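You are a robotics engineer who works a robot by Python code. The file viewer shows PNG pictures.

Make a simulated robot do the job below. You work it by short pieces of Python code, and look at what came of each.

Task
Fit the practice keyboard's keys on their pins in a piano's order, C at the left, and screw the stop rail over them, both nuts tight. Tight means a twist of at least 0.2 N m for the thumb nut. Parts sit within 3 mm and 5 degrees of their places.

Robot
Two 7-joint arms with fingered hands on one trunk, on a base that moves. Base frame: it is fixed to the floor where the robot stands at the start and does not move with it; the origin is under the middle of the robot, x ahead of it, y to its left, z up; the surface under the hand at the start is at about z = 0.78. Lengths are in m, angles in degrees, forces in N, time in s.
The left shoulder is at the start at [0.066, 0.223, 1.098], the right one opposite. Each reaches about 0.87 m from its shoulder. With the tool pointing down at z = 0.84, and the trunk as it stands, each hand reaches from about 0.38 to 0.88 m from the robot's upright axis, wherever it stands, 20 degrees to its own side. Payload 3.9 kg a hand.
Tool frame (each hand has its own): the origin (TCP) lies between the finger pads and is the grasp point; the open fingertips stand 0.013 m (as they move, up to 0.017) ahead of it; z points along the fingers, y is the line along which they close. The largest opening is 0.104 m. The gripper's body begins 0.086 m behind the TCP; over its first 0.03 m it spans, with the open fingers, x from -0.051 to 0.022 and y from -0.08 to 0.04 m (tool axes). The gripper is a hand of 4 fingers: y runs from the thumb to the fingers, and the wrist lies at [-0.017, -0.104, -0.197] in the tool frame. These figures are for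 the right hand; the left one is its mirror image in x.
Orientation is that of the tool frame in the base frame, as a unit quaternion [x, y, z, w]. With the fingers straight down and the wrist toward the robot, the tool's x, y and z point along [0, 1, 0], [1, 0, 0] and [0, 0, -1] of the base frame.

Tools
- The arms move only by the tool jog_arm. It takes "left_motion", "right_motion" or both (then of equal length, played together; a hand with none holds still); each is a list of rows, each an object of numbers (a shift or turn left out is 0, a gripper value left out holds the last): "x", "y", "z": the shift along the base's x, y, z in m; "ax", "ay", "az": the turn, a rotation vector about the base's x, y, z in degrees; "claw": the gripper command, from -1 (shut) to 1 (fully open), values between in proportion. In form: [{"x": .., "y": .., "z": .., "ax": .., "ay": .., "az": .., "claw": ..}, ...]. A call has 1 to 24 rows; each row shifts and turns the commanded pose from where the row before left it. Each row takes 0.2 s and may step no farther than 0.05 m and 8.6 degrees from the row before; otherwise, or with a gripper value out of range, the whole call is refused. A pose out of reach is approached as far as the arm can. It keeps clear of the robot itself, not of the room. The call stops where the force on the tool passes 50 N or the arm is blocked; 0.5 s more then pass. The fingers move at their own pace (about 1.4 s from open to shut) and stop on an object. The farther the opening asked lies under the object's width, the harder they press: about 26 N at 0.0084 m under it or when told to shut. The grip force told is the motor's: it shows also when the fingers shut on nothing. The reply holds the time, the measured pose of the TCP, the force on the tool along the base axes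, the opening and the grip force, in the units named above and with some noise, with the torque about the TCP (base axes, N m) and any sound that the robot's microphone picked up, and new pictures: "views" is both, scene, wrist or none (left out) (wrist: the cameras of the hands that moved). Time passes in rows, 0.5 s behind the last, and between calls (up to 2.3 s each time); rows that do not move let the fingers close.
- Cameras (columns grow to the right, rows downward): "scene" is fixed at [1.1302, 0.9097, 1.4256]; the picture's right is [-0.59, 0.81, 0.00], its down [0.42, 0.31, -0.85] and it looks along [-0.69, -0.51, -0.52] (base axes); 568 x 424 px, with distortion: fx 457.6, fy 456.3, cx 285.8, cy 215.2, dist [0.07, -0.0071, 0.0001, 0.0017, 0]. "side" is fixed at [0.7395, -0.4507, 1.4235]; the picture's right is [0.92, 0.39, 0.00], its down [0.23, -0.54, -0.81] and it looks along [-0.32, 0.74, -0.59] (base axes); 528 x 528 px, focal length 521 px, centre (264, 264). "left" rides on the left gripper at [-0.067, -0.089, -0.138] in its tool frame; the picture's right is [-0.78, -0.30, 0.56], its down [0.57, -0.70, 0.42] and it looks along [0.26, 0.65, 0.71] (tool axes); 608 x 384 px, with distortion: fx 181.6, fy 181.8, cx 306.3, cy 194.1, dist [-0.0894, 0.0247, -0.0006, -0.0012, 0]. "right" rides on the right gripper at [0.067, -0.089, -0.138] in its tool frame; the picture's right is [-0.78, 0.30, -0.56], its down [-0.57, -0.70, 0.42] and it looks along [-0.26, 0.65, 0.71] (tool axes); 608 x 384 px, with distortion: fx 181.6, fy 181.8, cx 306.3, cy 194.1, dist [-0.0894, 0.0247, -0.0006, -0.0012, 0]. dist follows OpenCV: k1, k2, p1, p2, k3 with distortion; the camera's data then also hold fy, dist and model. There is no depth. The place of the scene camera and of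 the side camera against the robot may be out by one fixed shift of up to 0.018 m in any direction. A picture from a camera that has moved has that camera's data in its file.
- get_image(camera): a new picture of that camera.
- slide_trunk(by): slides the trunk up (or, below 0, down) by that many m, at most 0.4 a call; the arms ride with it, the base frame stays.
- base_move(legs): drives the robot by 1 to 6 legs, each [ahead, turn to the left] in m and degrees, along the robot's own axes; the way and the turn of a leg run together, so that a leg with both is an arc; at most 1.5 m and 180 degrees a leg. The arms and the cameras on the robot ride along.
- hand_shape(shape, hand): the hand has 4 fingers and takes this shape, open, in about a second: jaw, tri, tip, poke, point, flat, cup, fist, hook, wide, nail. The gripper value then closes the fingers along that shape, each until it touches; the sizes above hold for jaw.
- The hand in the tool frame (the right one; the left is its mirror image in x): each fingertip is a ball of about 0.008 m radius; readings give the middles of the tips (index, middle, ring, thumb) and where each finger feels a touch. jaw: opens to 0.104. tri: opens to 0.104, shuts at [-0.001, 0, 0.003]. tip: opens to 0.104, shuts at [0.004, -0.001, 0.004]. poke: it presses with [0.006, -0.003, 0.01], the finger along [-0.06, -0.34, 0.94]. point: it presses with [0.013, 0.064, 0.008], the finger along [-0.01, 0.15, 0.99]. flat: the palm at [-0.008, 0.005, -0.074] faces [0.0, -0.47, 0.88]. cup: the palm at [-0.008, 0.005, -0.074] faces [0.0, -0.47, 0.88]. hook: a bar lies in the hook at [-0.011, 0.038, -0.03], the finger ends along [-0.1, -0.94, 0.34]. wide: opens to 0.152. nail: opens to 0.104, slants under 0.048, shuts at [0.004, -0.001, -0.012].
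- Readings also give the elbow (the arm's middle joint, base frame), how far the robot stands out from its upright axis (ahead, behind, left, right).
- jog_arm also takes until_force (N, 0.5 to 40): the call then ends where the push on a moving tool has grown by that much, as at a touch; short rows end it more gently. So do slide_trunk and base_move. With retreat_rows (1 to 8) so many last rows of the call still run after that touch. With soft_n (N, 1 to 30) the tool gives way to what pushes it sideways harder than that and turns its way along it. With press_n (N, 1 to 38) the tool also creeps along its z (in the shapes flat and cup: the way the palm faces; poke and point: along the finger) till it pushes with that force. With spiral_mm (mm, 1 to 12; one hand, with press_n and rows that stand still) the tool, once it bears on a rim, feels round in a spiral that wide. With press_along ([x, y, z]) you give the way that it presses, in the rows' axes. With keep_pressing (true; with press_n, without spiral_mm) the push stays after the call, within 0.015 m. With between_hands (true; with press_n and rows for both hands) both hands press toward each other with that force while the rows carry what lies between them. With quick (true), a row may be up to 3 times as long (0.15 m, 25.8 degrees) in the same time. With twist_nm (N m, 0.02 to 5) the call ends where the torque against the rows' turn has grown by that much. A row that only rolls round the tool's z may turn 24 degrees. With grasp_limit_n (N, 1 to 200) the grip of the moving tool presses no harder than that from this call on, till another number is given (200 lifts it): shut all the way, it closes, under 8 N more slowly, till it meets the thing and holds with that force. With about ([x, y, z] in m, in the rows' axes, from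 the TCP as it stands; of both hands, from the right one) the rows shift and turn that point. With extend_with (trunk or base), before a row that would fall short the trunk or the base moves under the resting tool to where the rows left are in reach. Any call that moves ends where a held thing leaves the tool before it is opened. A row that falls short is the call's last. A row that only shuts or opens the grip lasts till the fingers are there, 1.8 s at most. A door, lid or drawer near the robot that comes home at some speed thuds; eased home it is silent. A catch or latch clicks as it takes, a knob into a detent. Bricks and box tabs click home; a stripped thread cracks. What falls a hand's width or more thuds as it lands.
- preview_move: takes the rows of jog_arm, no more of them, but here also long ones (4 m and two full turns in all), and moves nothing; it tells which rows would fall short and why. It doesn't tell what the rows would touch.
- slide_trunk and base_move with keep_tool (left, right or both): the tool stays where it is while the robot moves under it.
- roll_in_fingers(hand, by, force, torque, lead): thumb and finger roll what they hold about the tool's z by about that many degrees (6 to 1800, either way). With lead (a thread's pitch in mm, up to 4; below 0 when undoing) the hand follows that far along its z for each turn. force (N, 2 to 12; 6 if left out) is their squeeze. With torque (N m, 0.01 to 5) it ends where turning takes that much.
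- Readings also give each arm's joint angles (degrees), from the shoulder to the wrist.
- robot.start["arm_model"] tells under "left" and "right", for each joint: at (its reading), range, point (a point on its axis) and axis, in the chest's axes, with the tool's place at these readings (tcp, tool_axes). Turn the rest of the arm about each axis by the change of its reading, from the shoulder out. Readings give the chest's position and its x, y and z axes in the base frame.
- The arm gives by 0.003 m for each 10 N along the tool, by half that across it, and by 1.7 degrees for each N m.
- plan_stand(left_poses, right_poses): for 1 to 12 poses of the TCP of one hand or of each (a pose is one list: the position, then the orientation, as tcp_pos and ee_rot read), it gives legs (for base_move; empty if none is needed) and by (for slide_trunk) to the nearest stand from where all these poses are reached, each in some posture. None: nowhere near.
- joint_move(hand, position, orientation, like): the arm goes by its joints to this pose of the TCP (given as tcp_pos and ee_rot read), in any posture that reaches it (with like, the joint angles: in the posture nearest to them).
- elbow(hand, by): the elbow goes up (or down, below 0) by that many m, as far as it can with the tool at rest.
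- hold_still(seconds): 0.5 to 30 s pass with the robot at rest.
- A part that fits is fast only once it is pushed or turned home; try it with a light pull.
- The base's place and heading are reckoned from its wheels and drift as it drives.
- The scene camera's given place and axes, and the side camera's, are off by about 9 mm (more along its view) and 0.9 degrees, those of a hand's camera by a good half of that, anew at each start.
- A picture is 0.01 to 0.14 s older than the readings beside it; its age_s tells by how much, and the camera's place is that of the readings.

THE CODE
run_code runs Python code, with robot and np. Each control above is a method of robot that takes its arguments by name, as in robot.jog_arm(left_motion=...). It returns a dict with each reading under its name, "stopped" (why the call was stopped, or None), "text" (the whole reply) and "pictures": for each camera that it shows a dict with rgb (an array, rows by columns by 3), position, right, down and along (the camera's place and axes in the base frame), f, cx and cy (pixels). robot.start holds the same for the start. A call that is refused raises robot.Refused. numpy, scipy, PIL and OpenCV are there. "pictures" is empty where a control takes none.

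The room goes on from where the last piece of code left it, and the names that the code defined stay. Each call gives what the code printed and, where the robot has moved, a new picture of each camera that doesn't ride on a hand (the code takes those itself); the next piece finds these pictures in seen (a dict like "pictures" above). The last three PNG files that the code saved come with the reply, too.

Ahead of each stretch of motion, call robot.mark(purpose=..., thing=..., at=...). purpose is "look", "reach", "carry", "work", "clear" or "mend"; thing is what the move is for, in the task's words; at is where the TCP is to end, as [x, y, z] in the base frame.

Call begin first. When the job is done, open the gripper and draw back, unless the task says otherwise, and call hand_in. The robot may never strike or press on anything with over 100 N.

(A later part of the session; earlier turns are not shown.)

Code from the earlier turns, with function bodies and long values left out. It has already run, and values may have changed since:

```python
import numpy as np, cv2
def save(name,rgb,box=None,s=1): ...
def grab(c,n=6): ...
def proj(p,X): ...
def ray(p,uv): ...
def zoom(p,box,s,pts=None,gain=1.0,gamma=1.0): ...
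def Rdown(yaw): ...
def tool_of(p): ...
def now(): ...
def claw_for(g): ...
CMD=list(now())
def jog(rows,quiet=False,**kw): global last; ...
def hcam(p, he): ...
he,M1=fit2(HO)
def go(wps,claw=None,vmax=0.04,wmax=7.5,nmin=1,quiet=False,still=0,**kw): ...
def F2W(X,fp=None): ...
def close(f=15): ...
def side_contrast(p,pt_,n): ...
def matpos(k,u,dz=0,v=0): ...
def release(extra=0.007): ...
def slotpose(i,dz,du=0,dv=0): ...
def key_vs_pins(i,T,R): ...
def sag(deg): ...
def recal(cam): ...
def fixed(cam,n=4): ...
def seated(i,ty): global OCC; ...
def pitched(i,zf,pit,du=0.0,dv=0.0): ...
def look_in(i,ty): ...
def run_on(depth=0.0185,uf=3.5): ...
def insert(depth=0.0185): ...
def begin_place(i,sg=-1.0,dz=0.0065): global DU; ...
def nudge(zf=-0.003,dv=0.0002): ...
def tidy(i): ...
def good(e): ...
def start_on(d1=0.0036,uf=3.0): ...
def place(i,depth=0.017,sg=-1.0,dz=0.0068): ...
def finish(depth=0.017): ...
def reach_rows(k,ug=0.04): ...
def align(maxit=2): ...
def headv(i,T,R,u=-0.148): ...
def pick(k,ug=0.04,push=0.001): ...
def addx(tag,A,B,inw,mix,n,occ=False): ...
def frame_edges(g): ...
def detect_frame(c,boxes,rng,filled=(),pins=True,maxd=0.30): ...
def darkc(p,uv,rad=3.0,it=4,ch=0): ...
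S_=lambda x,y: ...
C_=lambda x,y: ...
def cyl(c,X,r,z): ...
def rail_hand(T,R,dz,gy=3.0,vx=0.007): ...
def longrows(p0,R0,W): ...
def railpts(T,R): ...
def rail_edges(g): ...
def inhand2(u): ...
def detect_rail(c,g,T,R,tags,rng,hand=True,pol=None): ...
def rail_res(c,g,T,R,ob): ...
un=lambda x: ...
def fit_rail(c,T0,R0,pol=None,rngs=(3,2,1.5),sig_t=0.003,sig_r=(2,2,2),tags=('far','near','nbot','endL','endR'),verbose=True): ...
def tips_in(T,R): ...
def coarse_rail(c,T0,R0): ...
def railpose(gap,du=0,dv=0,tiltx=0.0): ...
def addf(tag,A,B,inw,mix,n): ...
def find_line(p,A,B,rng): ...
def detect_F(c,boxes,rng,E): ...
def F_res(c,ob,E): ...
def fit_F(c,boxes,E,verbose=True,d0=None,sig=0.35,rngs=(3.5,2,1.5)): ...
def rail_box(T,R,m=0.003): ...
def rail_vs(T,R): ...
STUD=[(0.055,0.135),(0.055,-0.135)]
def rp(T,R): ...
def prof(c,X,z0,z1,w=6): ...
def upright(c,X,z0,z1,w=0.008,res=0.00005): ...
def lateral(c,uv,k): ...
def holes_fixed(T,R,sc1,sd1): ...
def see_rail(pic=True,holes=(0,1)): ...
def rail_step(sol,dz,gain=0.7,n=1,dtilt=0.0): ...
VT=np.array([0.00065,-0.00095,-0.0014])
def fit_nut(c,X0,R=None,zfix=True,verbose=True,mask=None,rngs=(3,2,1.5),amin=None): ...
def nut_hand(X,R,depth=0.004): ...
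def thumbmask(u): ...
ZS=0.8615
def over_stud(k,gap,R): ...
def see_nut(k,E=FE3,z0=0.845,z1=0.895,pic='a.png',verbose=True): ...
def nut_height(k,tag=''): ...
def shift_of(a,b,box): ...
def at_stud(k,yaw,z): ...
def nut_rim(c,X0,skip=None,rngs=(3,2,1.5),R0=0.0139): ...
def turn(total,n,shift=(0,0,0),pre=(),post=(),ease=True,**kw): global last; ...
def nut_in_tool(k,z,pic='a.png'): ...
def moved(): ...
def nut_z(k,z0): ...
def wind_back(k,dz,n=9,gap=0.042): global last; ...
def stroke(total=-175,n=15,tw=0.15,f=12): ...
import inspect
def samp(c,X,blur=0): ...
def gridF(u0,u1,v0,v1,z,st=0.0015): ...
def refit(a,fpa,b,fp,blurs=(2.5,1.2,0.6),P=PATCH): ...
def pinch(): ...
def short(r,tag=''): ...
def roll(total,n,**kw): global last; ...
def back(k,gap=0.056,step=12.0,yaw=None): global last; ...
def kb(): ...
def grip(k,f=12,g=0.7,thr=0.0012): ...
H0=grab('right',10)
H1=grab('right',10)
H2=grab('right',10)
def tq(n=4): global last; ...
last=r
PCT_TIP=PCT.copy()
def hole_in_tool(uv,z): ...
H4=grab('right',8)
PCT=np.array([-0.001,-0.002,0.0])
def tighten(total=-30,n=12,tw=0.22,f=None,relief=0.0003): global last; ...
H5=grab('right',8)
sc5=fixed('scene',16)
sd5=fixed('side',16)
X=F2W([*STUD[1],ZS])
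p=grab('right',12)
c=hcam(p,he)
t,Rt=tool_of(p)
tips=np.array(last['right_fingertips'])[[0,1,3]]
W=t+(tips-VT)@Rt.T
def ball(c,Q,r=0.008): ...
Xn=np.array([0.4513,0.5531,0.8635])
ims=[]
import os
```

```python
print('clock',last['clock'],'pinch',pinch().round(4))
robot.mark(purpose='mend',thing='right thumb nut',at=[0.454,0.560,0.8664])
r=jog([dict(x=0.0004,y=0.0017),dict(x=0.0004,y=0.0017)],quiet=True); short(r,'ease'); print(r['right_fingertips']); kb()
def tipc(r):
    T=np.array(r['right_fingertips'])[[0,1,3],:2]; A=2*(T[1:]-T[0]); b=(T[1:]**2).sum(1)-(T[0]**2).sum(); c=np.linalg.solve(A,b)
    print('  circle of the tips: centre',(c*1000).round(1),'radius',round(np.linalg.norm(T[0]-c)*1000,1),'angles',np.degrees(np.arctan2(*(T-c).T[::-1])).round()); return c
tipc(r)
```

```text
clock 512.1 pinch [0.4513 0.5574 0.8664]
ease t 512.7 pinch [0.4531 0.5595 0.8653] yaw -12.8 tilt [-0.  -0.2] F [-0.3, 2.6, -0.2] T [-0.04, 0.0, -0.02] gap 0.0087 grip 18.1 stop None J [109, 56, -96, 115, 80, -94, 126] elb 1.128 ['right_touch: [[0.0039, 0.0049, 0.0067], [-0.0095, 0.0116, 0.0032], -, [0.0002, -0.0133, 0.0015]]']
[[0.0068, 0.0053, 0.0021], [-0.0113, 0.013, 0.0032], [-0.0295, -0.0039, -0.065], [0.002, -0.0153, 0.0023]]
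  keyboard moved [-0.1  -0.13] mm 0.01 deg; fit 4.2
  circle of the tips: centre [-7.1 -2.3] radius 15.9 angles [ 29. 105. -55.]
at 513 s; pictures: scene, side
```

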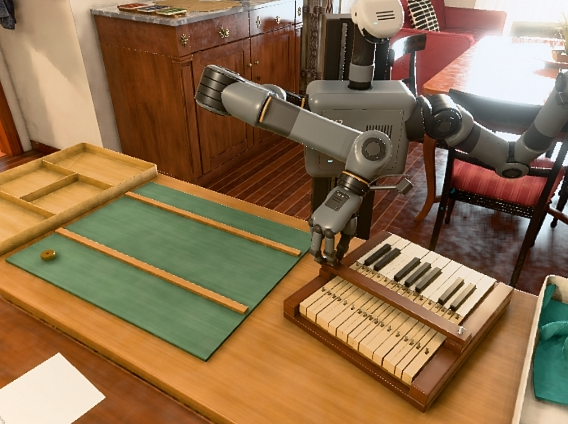

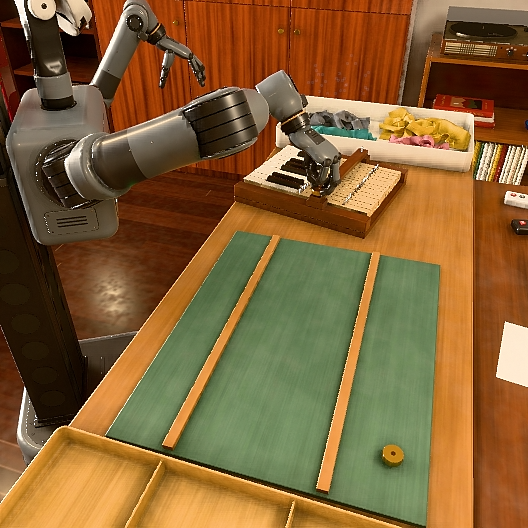

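```python
PCT=np.array([-0.0071,-0.0023,0.0])
robot.mark(purpose='work',thing='right thumb nut',at=[0.455,0.560,0.8655])
r=tighten(total=-12,n=6,tw=0.33,relief=0.0002); tipc(r); kb()
```

```text
tighten t 514.1 pinch [0.45   0.5542 0.8657] yaw -24.5 tilt [ 0.2 -0.4] F [2.7, 4.1, -0.6] T [-0.01, -0.06, 0.12] gap 0.0072 grip 18.0 stop None J [110, 52, -96, 110, 85, -99, 136] elb 1.1253 ['right_touch: [[0.0033, 0.005, 0.0094], [-0.0105, 0.012, 0.0043], -, [-0.0027, -0.0127, 0.0022]]']
   tips [[0.0069, 0.0038, 0.0034], [-0.0107, 0.0145, 0.0035], [-0.0295, -0.0039, -0.065], [-0.0022, -0.0152, 0.0019]]
  circle of the tips: centre [-7.9 -0.8] radius 15.5 angles [ 17. 100. -68.]
  keyboard moved [-0.11 -0.14] mm 0.01 deg; fit 4.3
at 514 s; pictures: scene, side
```

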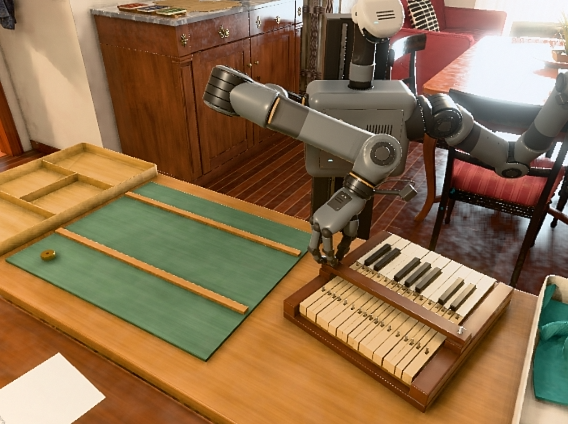

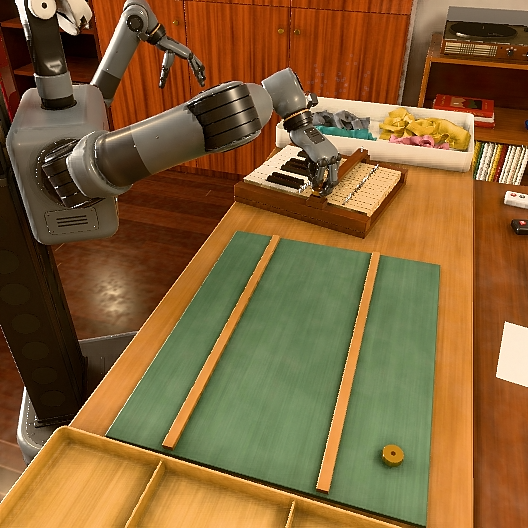

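```python
PCT=np.array([-0.0079,-0.0008,0.0])
r=tighten(total=-12,n=6,tw=0.20,relief=0.0002); tipc(r); kb()
```

```text
tighten t 515.7 pinch [0.453  0.555  0.8654] yaw -36.8 tilt [ 0.2 -0.6] F [4.3, 5.3, -0.3] T [-0.04, -0.04, 0.08] gap 0.0068 grip 17.6 stop None J [112, 48, -98, 104, 92, -103, 144] elb 1.1304 ['right_touch: [-, [-0.011, 0.0118, 0.0038], -, [-0.001, -0.0106, 0.0022]]']
   tips [[0.0078, 0.0008, 0.0017], [-0.011, 0.0131, 0.0041], [-0.0295, -0.0039, -0.065], [0.001, -0.0126, 0.003]]
  circle of the tips: centre [-6.4 -0.4] radius 14.3 angles [  5. 109. -59.]
  keyboard moved [-0.17 -0.24] mm -0.01 deg; fit 4.7
at 516 s; pictures: scene, side
```

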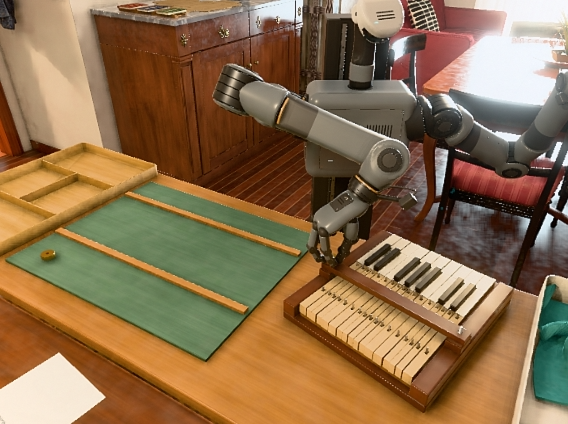

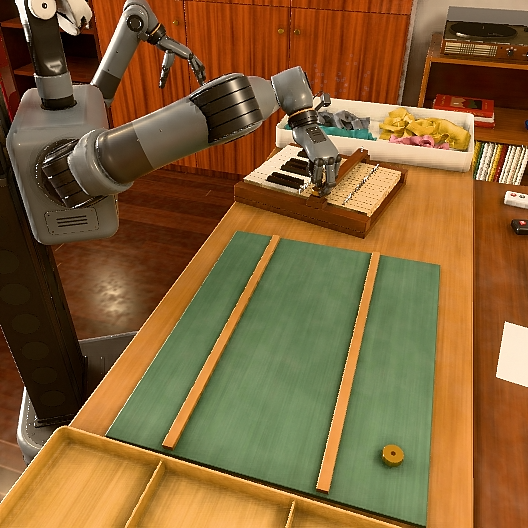

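```python
def overlay(r,Xn,pic='b.png'):
    sc5=fixed('scene',16); sd5=fixed('side',16)
    p=grab('right',12); c=hcam(p,he); t,Rt=tool_of(p)
    tips=np.array(r['right_fingertips'])[[0,1,3]]; tips=tips[tips[:,2]>-0.02]; W=t+(tips-VT)@Rt.T; print('tips',W.round(4).tolist(),'from the axis',(np.linalg.norm((W-Xn)[:,:2],axis=1)*1000).round(1))
    ims=[]
    for cc,h in ((c,38),(sc5,21.375),(sd5,21.375)):
        s=250/h; u=proj(cc,Xn).ravel(); box=(u[0]-h,u[1]-h,u[0]+h,u[1]+h)
        pts=np.vstack([ball(cc,w) for w in W]+[cyl(cc,Xn,0.014,Xn[2])])
        ims.append(np.vstack([zoom(cc,box,s,gamma=0.6)[:498,:498],zoom(cc,box,s,pts,gamma=0.6)[:498,:498]]))
    save(pic,np.hstack(ims))
overlay(last,np.array([0.4513,0.5531,0.8635]))
```

```text
tips [[0.464, 0.5655, 0.8624], [0.4627, 0.5431, 0.8599], [0.4492, 0.5681, 0.861]] from the axis [17.8 15.1 15.1]
at 516 s; pictures: b.png
```

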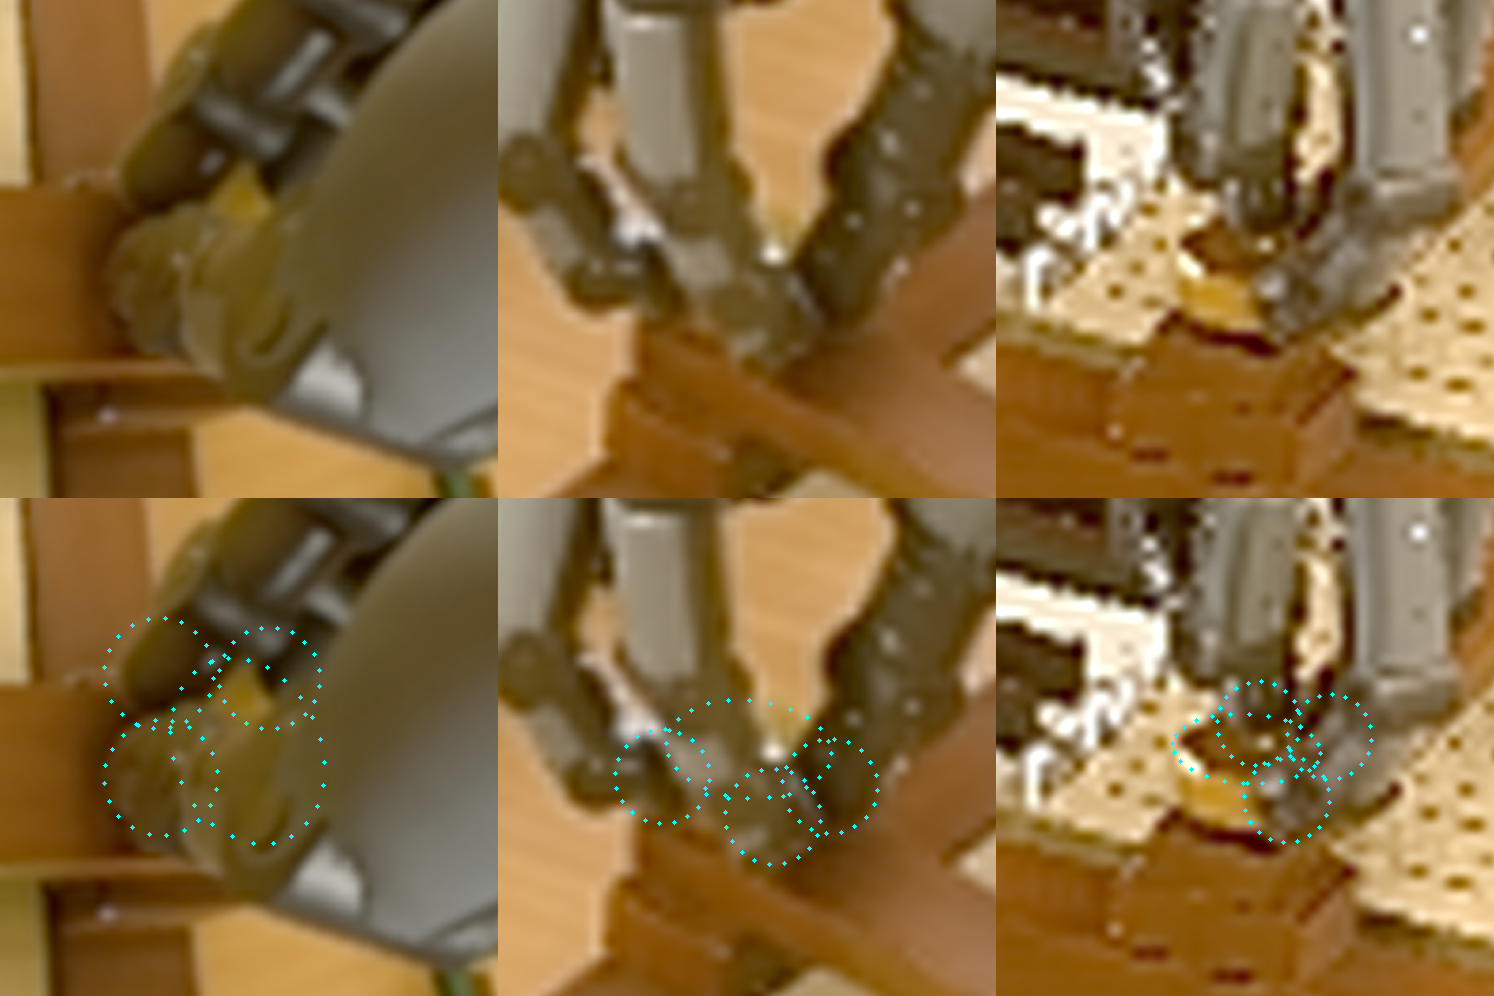

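```python
robot.mark(purpose='mend',thing='right thumb nut',at=[0.4545,0.5505,0.8655])
PCT=PCT_TIP.copy(); XN=np.array([0.4513,0.5531,0.8635])
r=jog([dict(claw=claw_for(0.06))],quiet=True); short(r,'open')
CMD[:]=list(now()); R=Rdown(45); t=XN-R@(PCT-VT); t[2]=0.8725
p0=CMD[0]; r=go([(p0+[0,0,0.005],Rdown(-28)),(t,R)],vmax=0.01,wmax=7,quiet=True); short(r,'back')
r=robot.hand_shape(shape='tip',hand='right'); last=r; short(r,'tip'); kb()
p=grab('right',10); c=hcam(p,he); t,Rt=tool_of(p); X,pts=fit_nut(c,XN); q=Rt.T@(X-t)+VT; print('nut in tool',(q*1000).round(1))
u=proj(c,X).ravel(); box=(u[0]-35,u[1]-35,u[0]+35,u[1]+35)
save('a.png',np.hstack([zoom(c,box,10,pts,gamma=0.7),zoom(c,box,10,np.vstack([cyl(c,X,0.0139,X[2]),cyl(c,X,0.003,X[2])[::3]]),gamma=0.7)]))
```

```text
open t 518.6 pinch [0.4597 0.5648 0.8654] yaw -36.8 tilt [ 0.1 -0.6] F [-0.6, -0.1, -0.6] T [0.0, 0.02, -0.01] gap 0.0598 grip 0.0 stop None J [112, 48, -98, 103, 92, -103, 144] elb 1.1329 []
back t 521.6 pinch [0.4486 0.5484 0.8741] yaw 45.2 tilt [-0.5 -0.2] F [-0.5, 0.2, 0.2] T [0.02, -0.01, -0.01] gap 0.0598 grip 0.1 stop None J [106, 77, -97, 127, 71, -59, 71] elb 1.1151 []
tip t 522.5 pinch [0.4486 0.5485 0.8743] yaw 45.1 tilt [-0.5 -0.2] F [-0.3, 0.8, 0.5] T [0.02, 0.0, -0.01] gap 0.0971 grip 0.1 stop None J [106, 77, -97, 127, 71, -59, 71] elb 1.1151 []
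  keyboard moved [-0.16 -0.25] mm -0.01 deg; fit 4.7
  nut [0.453  0.5519 0.8635] rim n 9 res [-0.2  0.1 -0.2 -0.2  0.  -0.   0.1  0.1  0. ] hole [-0.13 -0.2 ]
nut in tool [4.1 3.4 9.3]
at 524 s; pictures: scene, side, a.png
```

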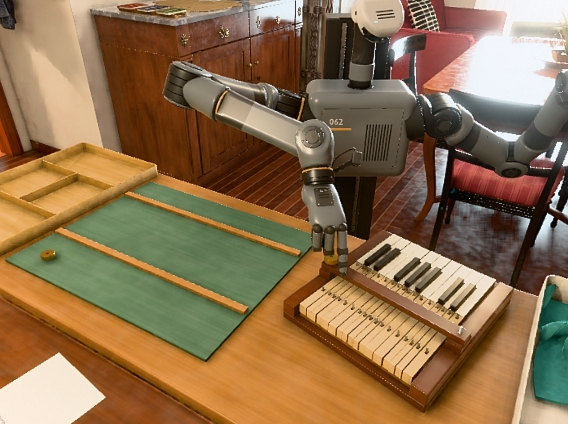

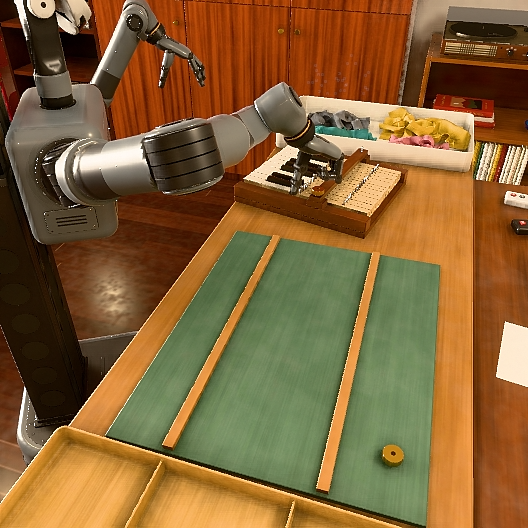

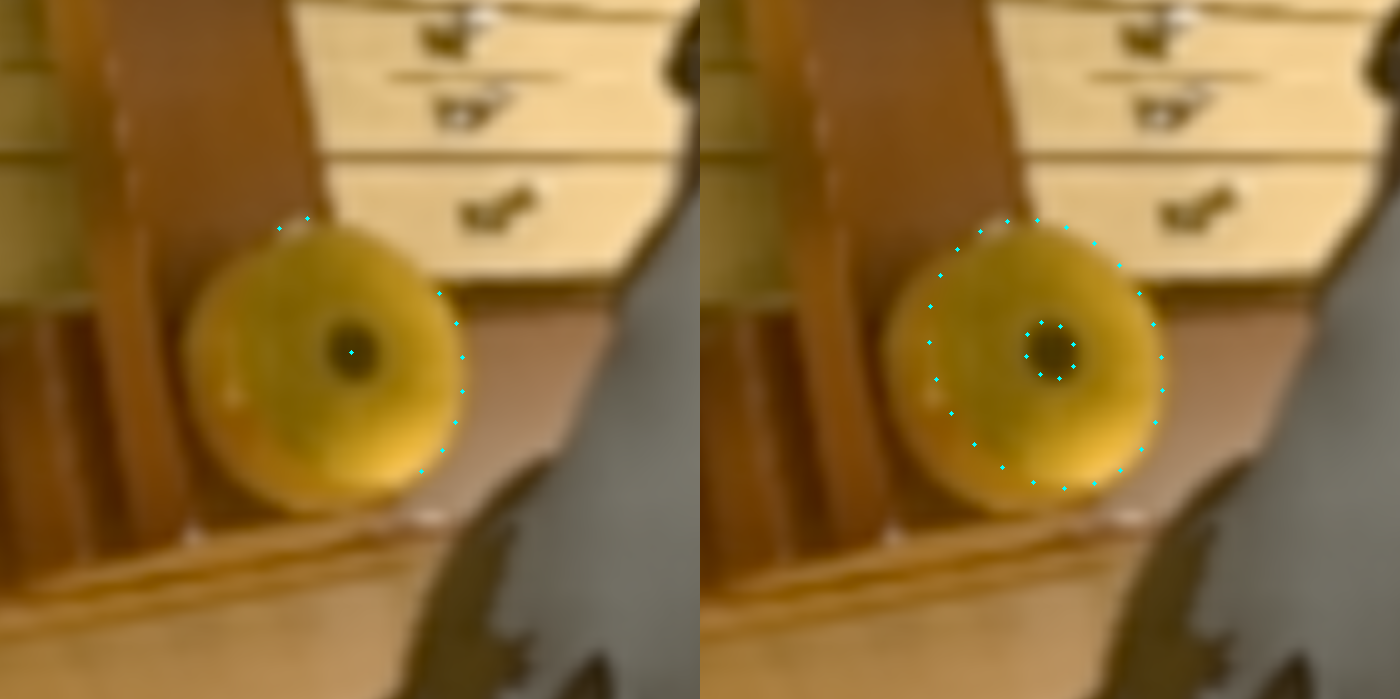

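```python
def q_of(p,uv,z=0.8635):
    c=hcam(p,he); t,Rt=tool_of(p); r_=ray(c,np.array(uv,float)); Xn=c['position']+r_*(z-c['position'][2])/r_[2]; return (Rt.T@(Xn-t)+VT)*1000
for nm,p,uv in (('H0',H0,(300,227)),('H1',H1,(301.3,227)),('H2',H2,(298.3,226.4)),('H4',H4,(305,230.7))):
    print(nm,q_of(p,uv).round(1),tool_of(p)[0].round(4))
print(last['right_fingertips'])
```

```text
H0 [ 5.5 -2.8 -0.4] [0.4673 0.5333 0.8646]
H1 [ 4.3 -2.1 -0.4] [0.4632 0.5351 0.8645]
H2 [ 6.7 -2.4  1.1] [0.4608 0.5312 0.8661]
H4 [-1.6 -2.1  1.3] [0.4532 0.5543 0.8662]
[[0.0125, 0.0573, 0.0026], [-0.0112, -0.003, -0.0411], [-0.0302, -0.007, -0.0542], [0.0005, -0.0592, 0.0013]]
at 524 s; pictures: none, as the robot has not moved
```

```python
PCT=np.array([0.0038,-0.002,0.0]); QW=np.array([0.0038,-0.002,-0.0005])
def nut_q(z=0.8635,q0=None,pic='a.png'):
    p=grab('right',10); c=hcam(p,he); t,Rt=tool_of(p); X0=t+Rt@((QW if q0 is None else q0)-VT); X0[2]=z
    X,pts=fit_nut(c,X0,verbose=False,mask=lambda u:u[1]>238 or (u[0]>312 and u[1]>228)); q=Rt.T@(X-t)+VT
    print('  nut in tool',(q*1000).round(1),'n',len(pts),'place',(t+Rt@q).round(4))
    box=(265,190,335,260)
    save(pic,np.hstack([zoom(c,box,8,pts,gamma=0.7),zoom(c,box,8,np.vstack([cyl(c,X,0.0139,X[2]),cyl(c,X,0.003,X[2])[::3]]),gamma=0.7)])); return q
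d=Rt@(q-QW); d[:2]*=0.85; d[2]*=0.95; print(d)
rows=[dict(x=float(d[0]*w),y=float(d[1]*w),z=float(d[2]*w2)) for w,w2 in ((0.5,0.3),(0.35,0.35),(0.15,0.25),(0,0.1))]; rows[0]['claw']=claw_for(0.040)
r=jog(rows,quiet=True); short(r,'down'); print(r['right_fingertips'])
q=nut_q()
```

```text
[ 0.00311318  0.00337799 -0.00935545]
down t 527.5 pinch [0.4523 0.5517 0.8637] yaw 45.0 tilt [-0.5 -0.1] F [3.3, 0.9, -0.6] T [0.01, -0.04, -0.09] gap 0.0418 grip 9.3 stop None J [104, 76, -97, 126, 70, -58, 72] elb 1.1105 ['right_touch: [[0.0139, 0.0285, 0.0128], -, -, -]']
[[0.0087, 0.0285, 0.0053], [-0.0107, -0.0029, -0.0463], [-0.0302, -0.007, -0.0542], [-0.0004, -0.0307, 0.0028]]
  nut in tool [ 4.  -2.9 -1.2] n 3 place [0.4515 0.5513 0.8649]
at 528 s; pictures: scene, side, a.png
```

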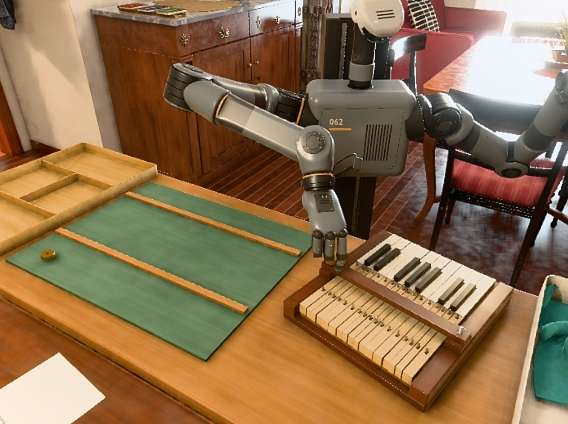

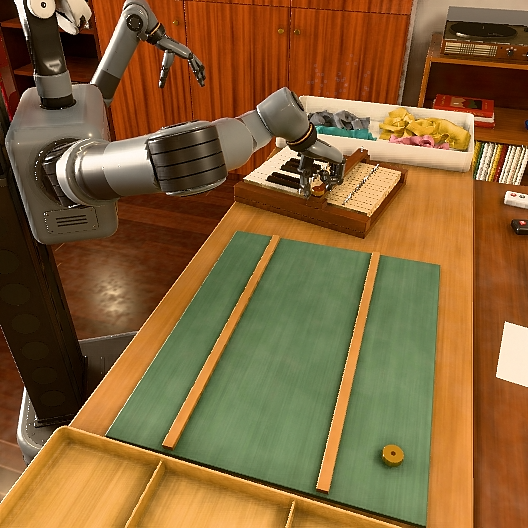

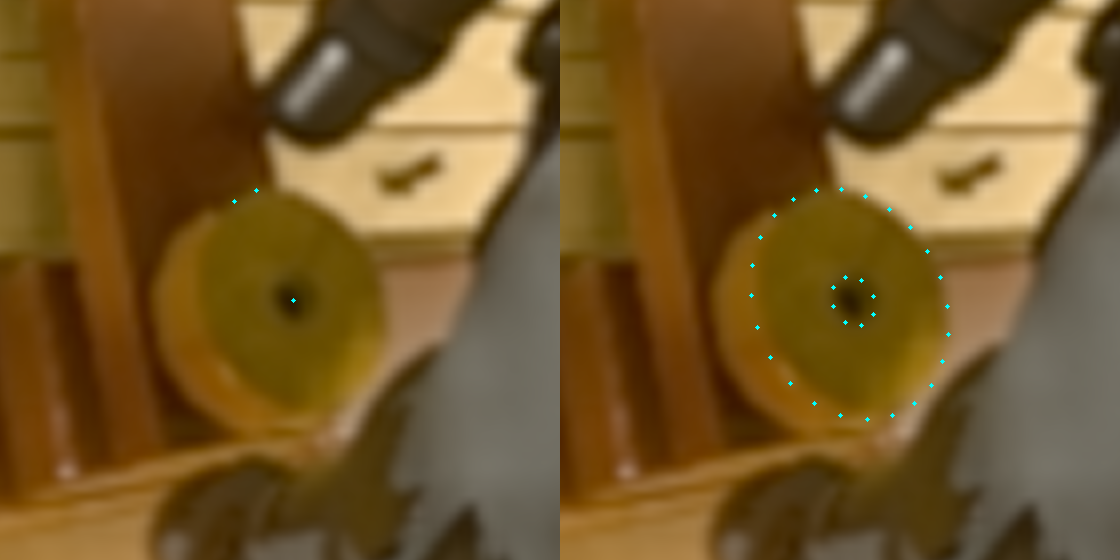

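```python
r=jog([dict(z=0.0016),dict(x=0.0),dict(claw=-1)],quiet=True,grasp_limit_n=12); short(r,'grip'); print(r['right_fingertips'])
QW=np.array([0.0038,-0.002,0.0004]); q=nut_q(); kb()
```

```text
grip t 529.5 pinch [0.4509 0.5514 0.8655] yaw 45.0 tilt [-0.6 -0.1] F [0.6, 2.1, -0.5] T [0.02, -0.01, -0.07] gap 0.0203 grip 11.7 stop None J [104, 76, -97, 126, 70, -58, 72] elb 1.1156 ['right_touch: [[0.0083, 0.0104, 0.0041], -, -, [0.0001, -0.0153, 0.0029]]']
[[0.0087, 0.0155, 0.0042], [-0.0112, -0.0031, -0.0505], [-0.0306, -0.0078, -0.0593], [-0.0005, -0.0224, 0.0036]]
  nut in tool [ 3.8 -2.2  0.6] n 6 place [0.4507 0.5513 0.8649]
  keyboard moved [-0.16 -0.25] mm -0.01 deg; fit 4.7
at 530 s; pictures: scene, side, a.png
```

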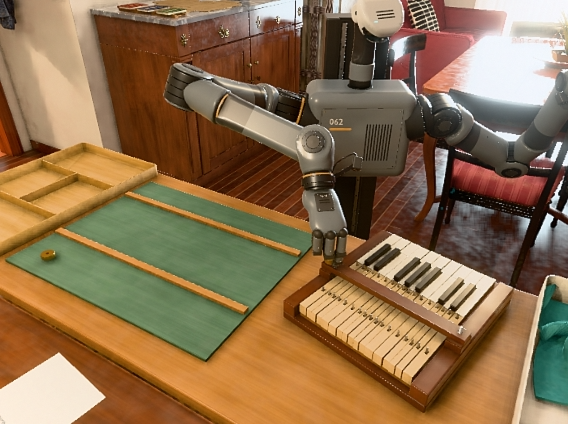

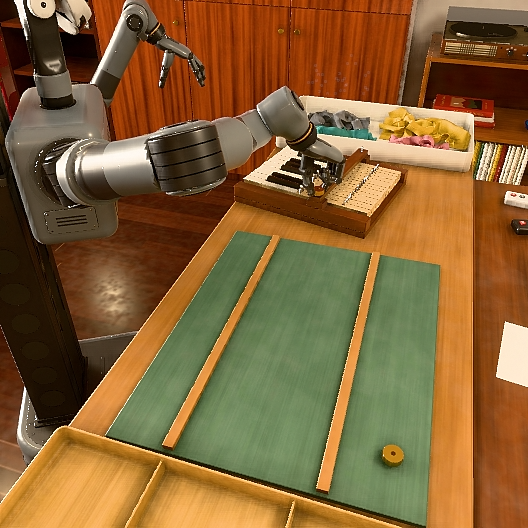

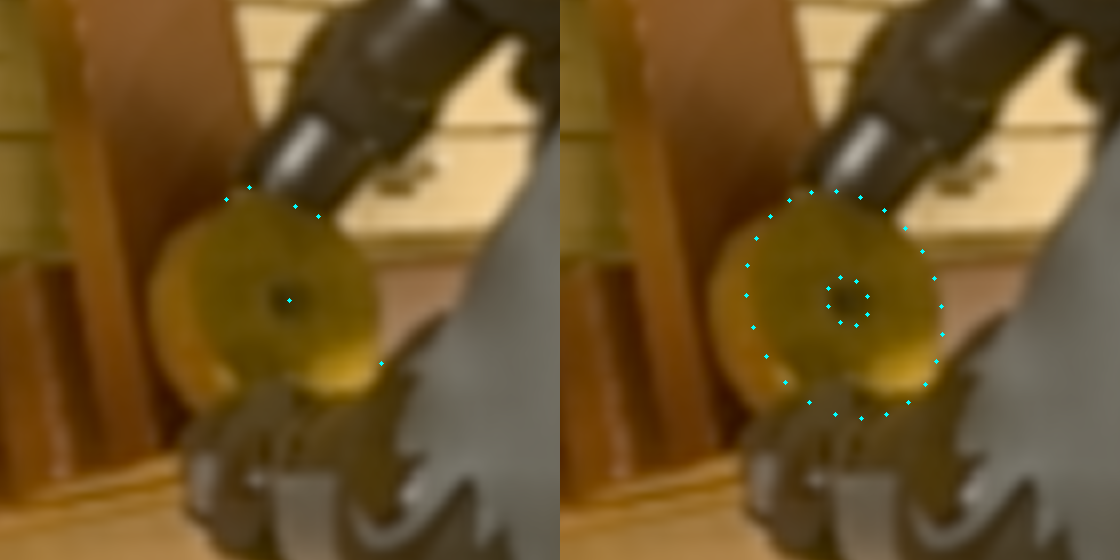

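```python
robot.mark(purpose='work',thing='right thumb nut',at=[0.452,0.549,0.8655])
def tq_nut(r,q):
    R=now()[1]; rr=R@np.array([q[0],q[1],0]); F=r['right_ft_force']; T=r['right_ft_torque'][2]-(rr[0]*F[1]-rr[1]*F[0]); Ft=R.T@np.array(F)
    print('  twist on the nut %.3f'%T,'force in tool',Ft.round(1)); return T,Ft
r=tighten(total=-15,n=6,tw=0.40,f=20,relief=0); q=nut_q(); T,Ft=tq_nut(r,q); kb()
```

```text
tighten t 531.4 pinch [0.453  0.5523 0.8659] yaw 30.2 tilt [-0.3  0.2] F [-1.9, 3.1, -0.1] T [0.06, 0.02, 0.1] gap 0.0166 grip 19.6 stop None J [107, 73, -98, 126, 68, -67, 88] elb 1.1187 ['right_touch: [[0.0073, 0.0088, 0.0039], -, -, [-0.0021, -0.015, 0.0028]]']
   tips [[0.0081, 0.0136, 0.0043], [-0.0119, -0.0026, -0.0571], [-0.0299, -0.0054, -0.0633], [-0.0038, -0.02, 0.002]]
  nut in tool [ 3.4 -1.1  1. ] n 5 place [0.454  0.5523 0.8649]
  twist on the nut 0.104 force in tool [ 3.6 -0.1  0.1]
  keyboard moved [-0.16 -0.26] mm -0.01 deg; fit 4.7
at 531 s; pictures: scene, side, a.png
```

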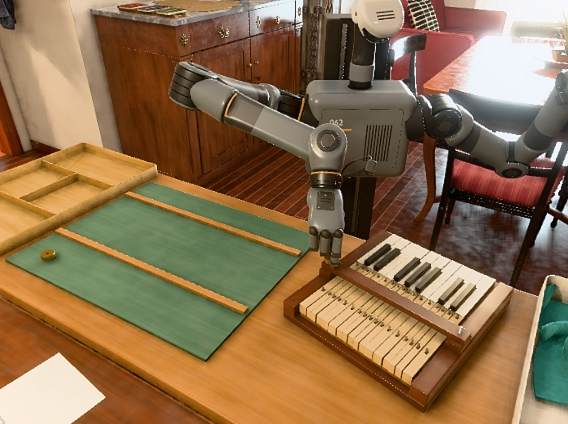

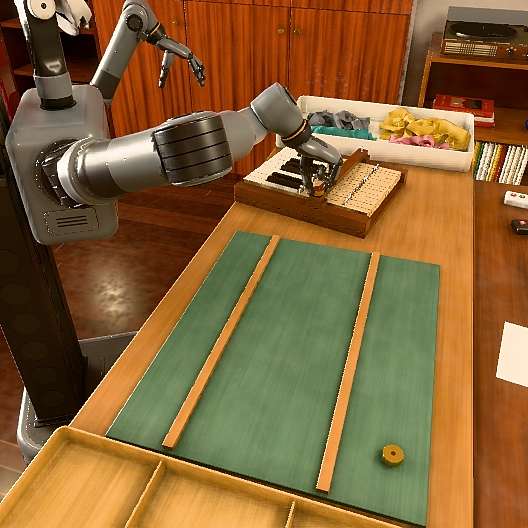

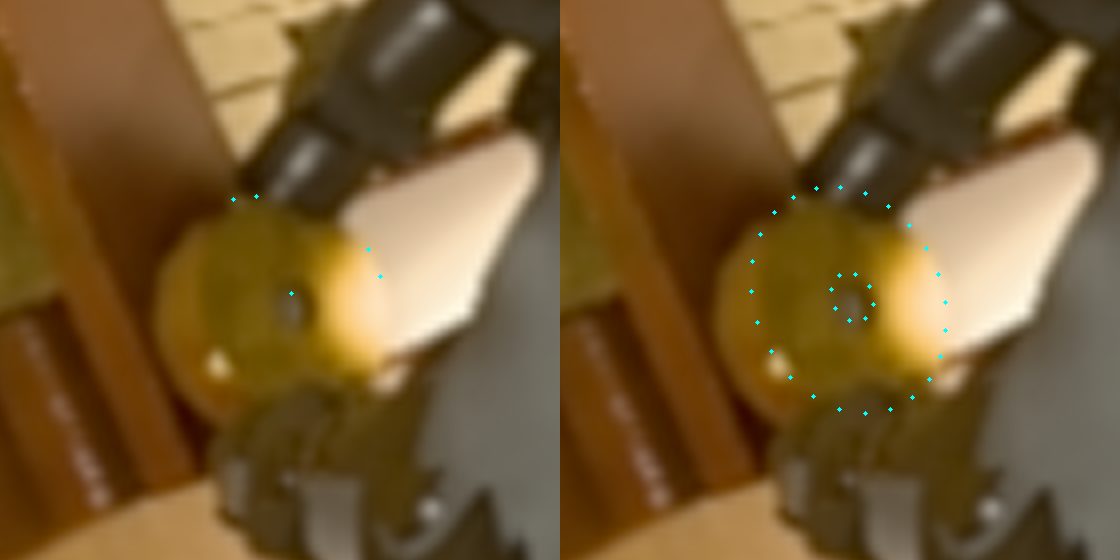

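```python
PCT=np.array([0.003,-0.002,0.0])
r=tighten(total=-12,n=5,tw=0.22,relief=0.00015); q=nut_q(); T,Ft=tq_nut(r,q); kb()
```

```text
tighten t 533.2 pinch [0.4542 0.5495 0.8656] yaw 17.9 tilt [-0.7 -0.1] F [3.6, -7.5, 0.0] T [0.01, -0.01, 0.11] gap 0.0166 grip 20.4 stop None J [108, 69, -98, 125, 70, -76, 100] elb 1.1234 ['right_touch: [[0.0085, 0.009, 0.0039], -, -, [0.0006, -0.0148, 0.0024]]']
   tips [[0.0077, 0.0127, 0.0045], [-0.0119, -0.0026, -0.0571], [-0.0299, -0.0054, -0.0633], [-0.0024, -0.0198, 0.0025]]
  nut in tool [ 7.2 -3.2  0.6] n 7 place [0.4518 0.5531 0.8649]
  twist on the nut 0.092 force in tool [-8.2  1.1  0.1]
  keyboard moved [-0.17 -0.26] mm -0.01 deg; fit 4.6
at 533 s; pictures: scene, side, a.png
```

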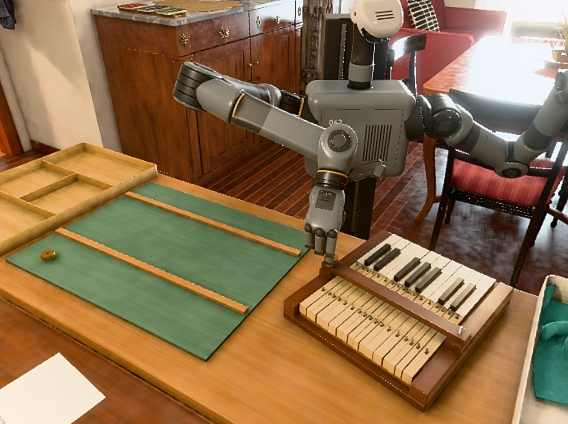

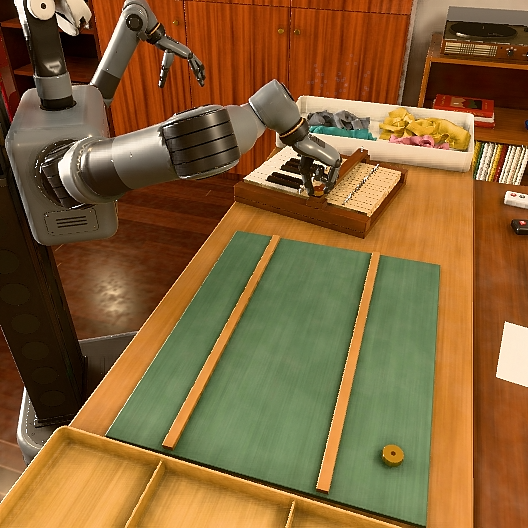

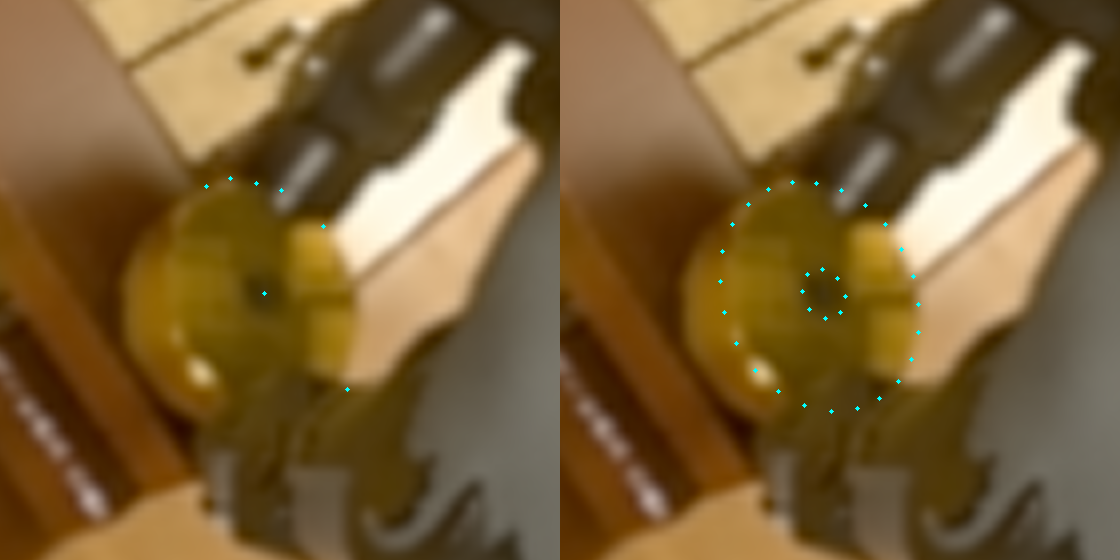

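```python
robot.mark(purpose='mend',thing='right thumb nut',at=[0.4535,0.5505,0.8645])
r=jog([dict(claw=claw_for(0.036))],quiet=True); short(r,'ease'); print(r['right_fingertips'])
print([k for k in r.keys()])
q=nut_q(); kb()
```

```text
ease t 535.1 pinch [0.4529 0.5494 0.8641] yaw 17.9 tilt [-0.6  0. ] F [0.8, -0.9, 0.4] T [0.01, 0.0, 0.03] gap 0.0363 grip 0.0 stop None J [108, 69, -98, 125, 70, -76, 100] elb 1.1212 []
[[0.0094, 0.026, 0.004], [-0.0116, -0.0043, -0.0463], [-0.0299, -0.007, -0.0535], [0.0001, -0.0269, 0.0027]]
['stopped', 'text', 'clock', 'left_tcp_pos', 'left_ee_rot', 'left_ft_force', 'left_mean force', 'left_ft_torque', 'left_finger_gap', 'left_gripper_force', 'left_shape', 'left_fingertips', 'left_joint angles', 'left_elbow', 'right_tcp_pos', 'right_ee_rot', 'right_ft_force', 'right_mean force', 'right_ft_torque', 'right_finger_gap', 'right_gripper_force', 'right_shape', 'right_fingertips', 'right_joint angles', 'right_elbow', "right joints allow a turn about the tool's z of", 'trunk travel left (down, up)', 'robot x, y, heading', 'stands out', 'chest position', 'chest axes', 'stops so far', 'pictures']
  nut in tool [ 6.4 -3.6 -0.8] n 3 place [0.4503 0.5521 0.8649]
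  keyboard moved [-0.17 -0.25] mm -0.01 deg; fit 4.6
at 535 s; pictures: scene, side, a.png
```

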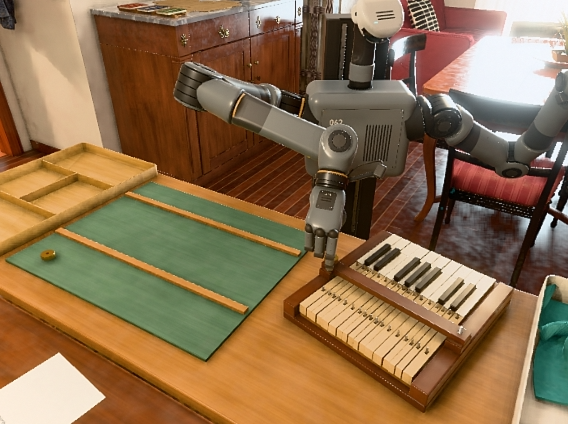

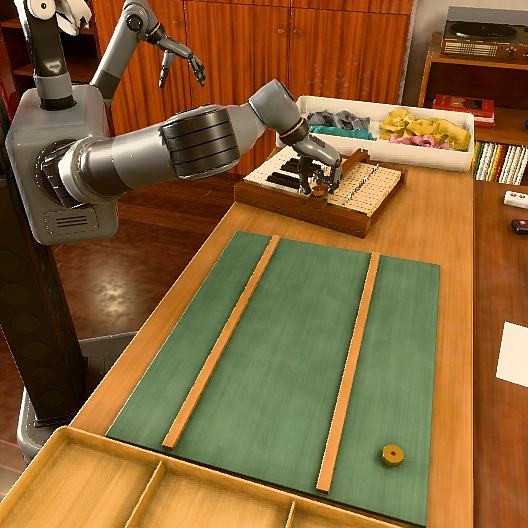

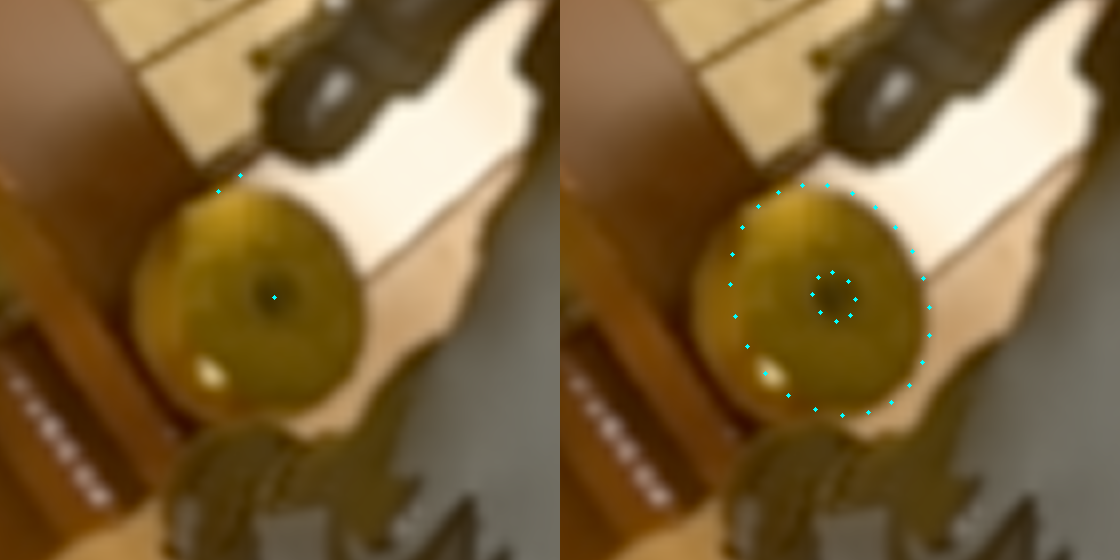

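```python
QW=np.array([0.003,-0.002,-0.0005]); PCT=np.array([0.003,-0.002,0.0])
Rt=now()[1]; d=Rt@(q-QW)*0.85; d[2]=0.0002
r=jog([dict(x=float(d[0]),y=float(d[1]),z=float(d[2])),dict(x=0.0),dict(claw=-1)],quiet=True,grasp_limit_n=22); short(r,'grip'); print(r['right_fingertips'])
q=nut_q(); T0,Ft=tq_nut(r,q); kb()
```

```text
grip t 537.2 pinch [0.4495 0.5548 0.8669] yaw 18.0 tilt [-0.6  0. ] F [-0.7, 2.3, 0.1] T [0.04, 0.02, -0.02] gap 0.0202 grip 18.9 stop None J [108, 68, -98, 125, 70, -76, 100] elb 1.1219 ['right_touch: [[0.0069, 0.0091, 0.0042], -, -, [-0.0001, -0.0148, 0.0034]]']
[[0.0083, 0.014, 0.0036], [-0.0112, -0.0025, -0.0522], [-0.03, -0.0069, -0.0606], [0.0003, -0.0212, 0.0024]]
  nut in tool [1.8 0.1 2. ] n 2 place [0.4519 0.5542 0.8649]
  twist on the nut -0.020 force in tool [ 2.4  0.  -0.1]
  keyboard moved [-0.17 -0.25] mm -0.01 deg; fit 4.7
at 537 s; pictures: scene, side, a.png
```

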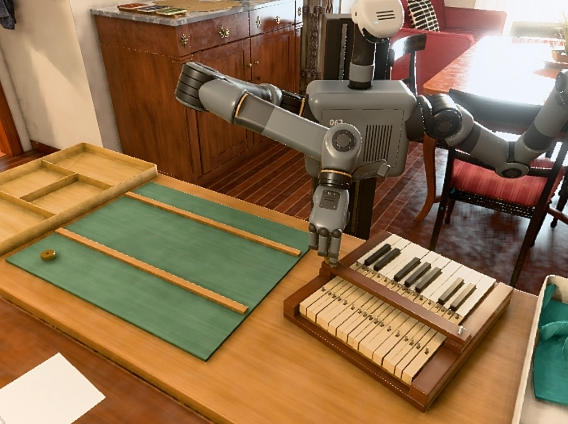

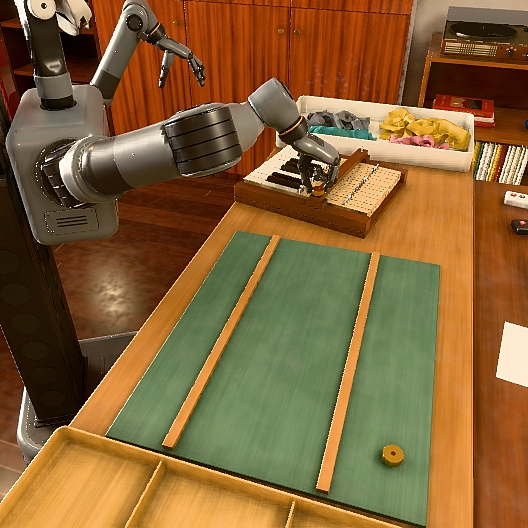

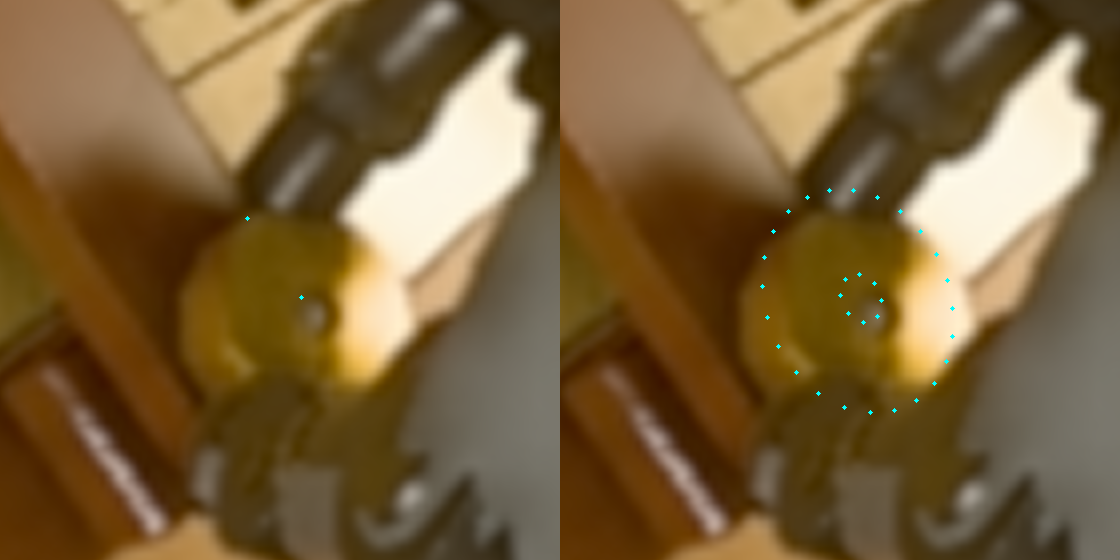

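```python
robot.mark(purpose='work',thing='right thumb nut',at=[0.452,0.551,0.865])
r=tighten(total=-26,n=7,tw=0.26,relief=0); q=nut_q(); T,Ft=tq_nut(r,q); kb()
```

```text
tighten t 539.5 pinch [0.4485 0.5538 0.8659] yaw -4.0 tilt [-0.2  0.3] F [1.2, 0.7, -0.2] T [0.01, 0.0, 0.0] gap 0.0016 grip 19.2 stop stopped in row 7 (right hand): the held thing left the tool; the commanded pose is now the measured one J [110, 60, -97, 120, 77, -89, 120] elb 1.1286 ['right_touch: [[0.0011, 0.0037, 0.0045], -, -, -]']
   tips [[0.007, 0.0037, 0.0039], [-0.0114, -0.004, -0.0457], [-0.0298, -0.0074, -0.0543], [0.0003, -0.0127, 0.0019]]
  nut in tool [4.  1.9 0.9] n 3 place [0.4524 0.5546 0.8649]
  twist on the nut 0.003 force in tool [0.8 1.1 0.2]
  keyboard moved [  2.88 -14.36] mm 0.56 deg; fit 8.0
at 540 s; pictures: scene, side, a.png
```

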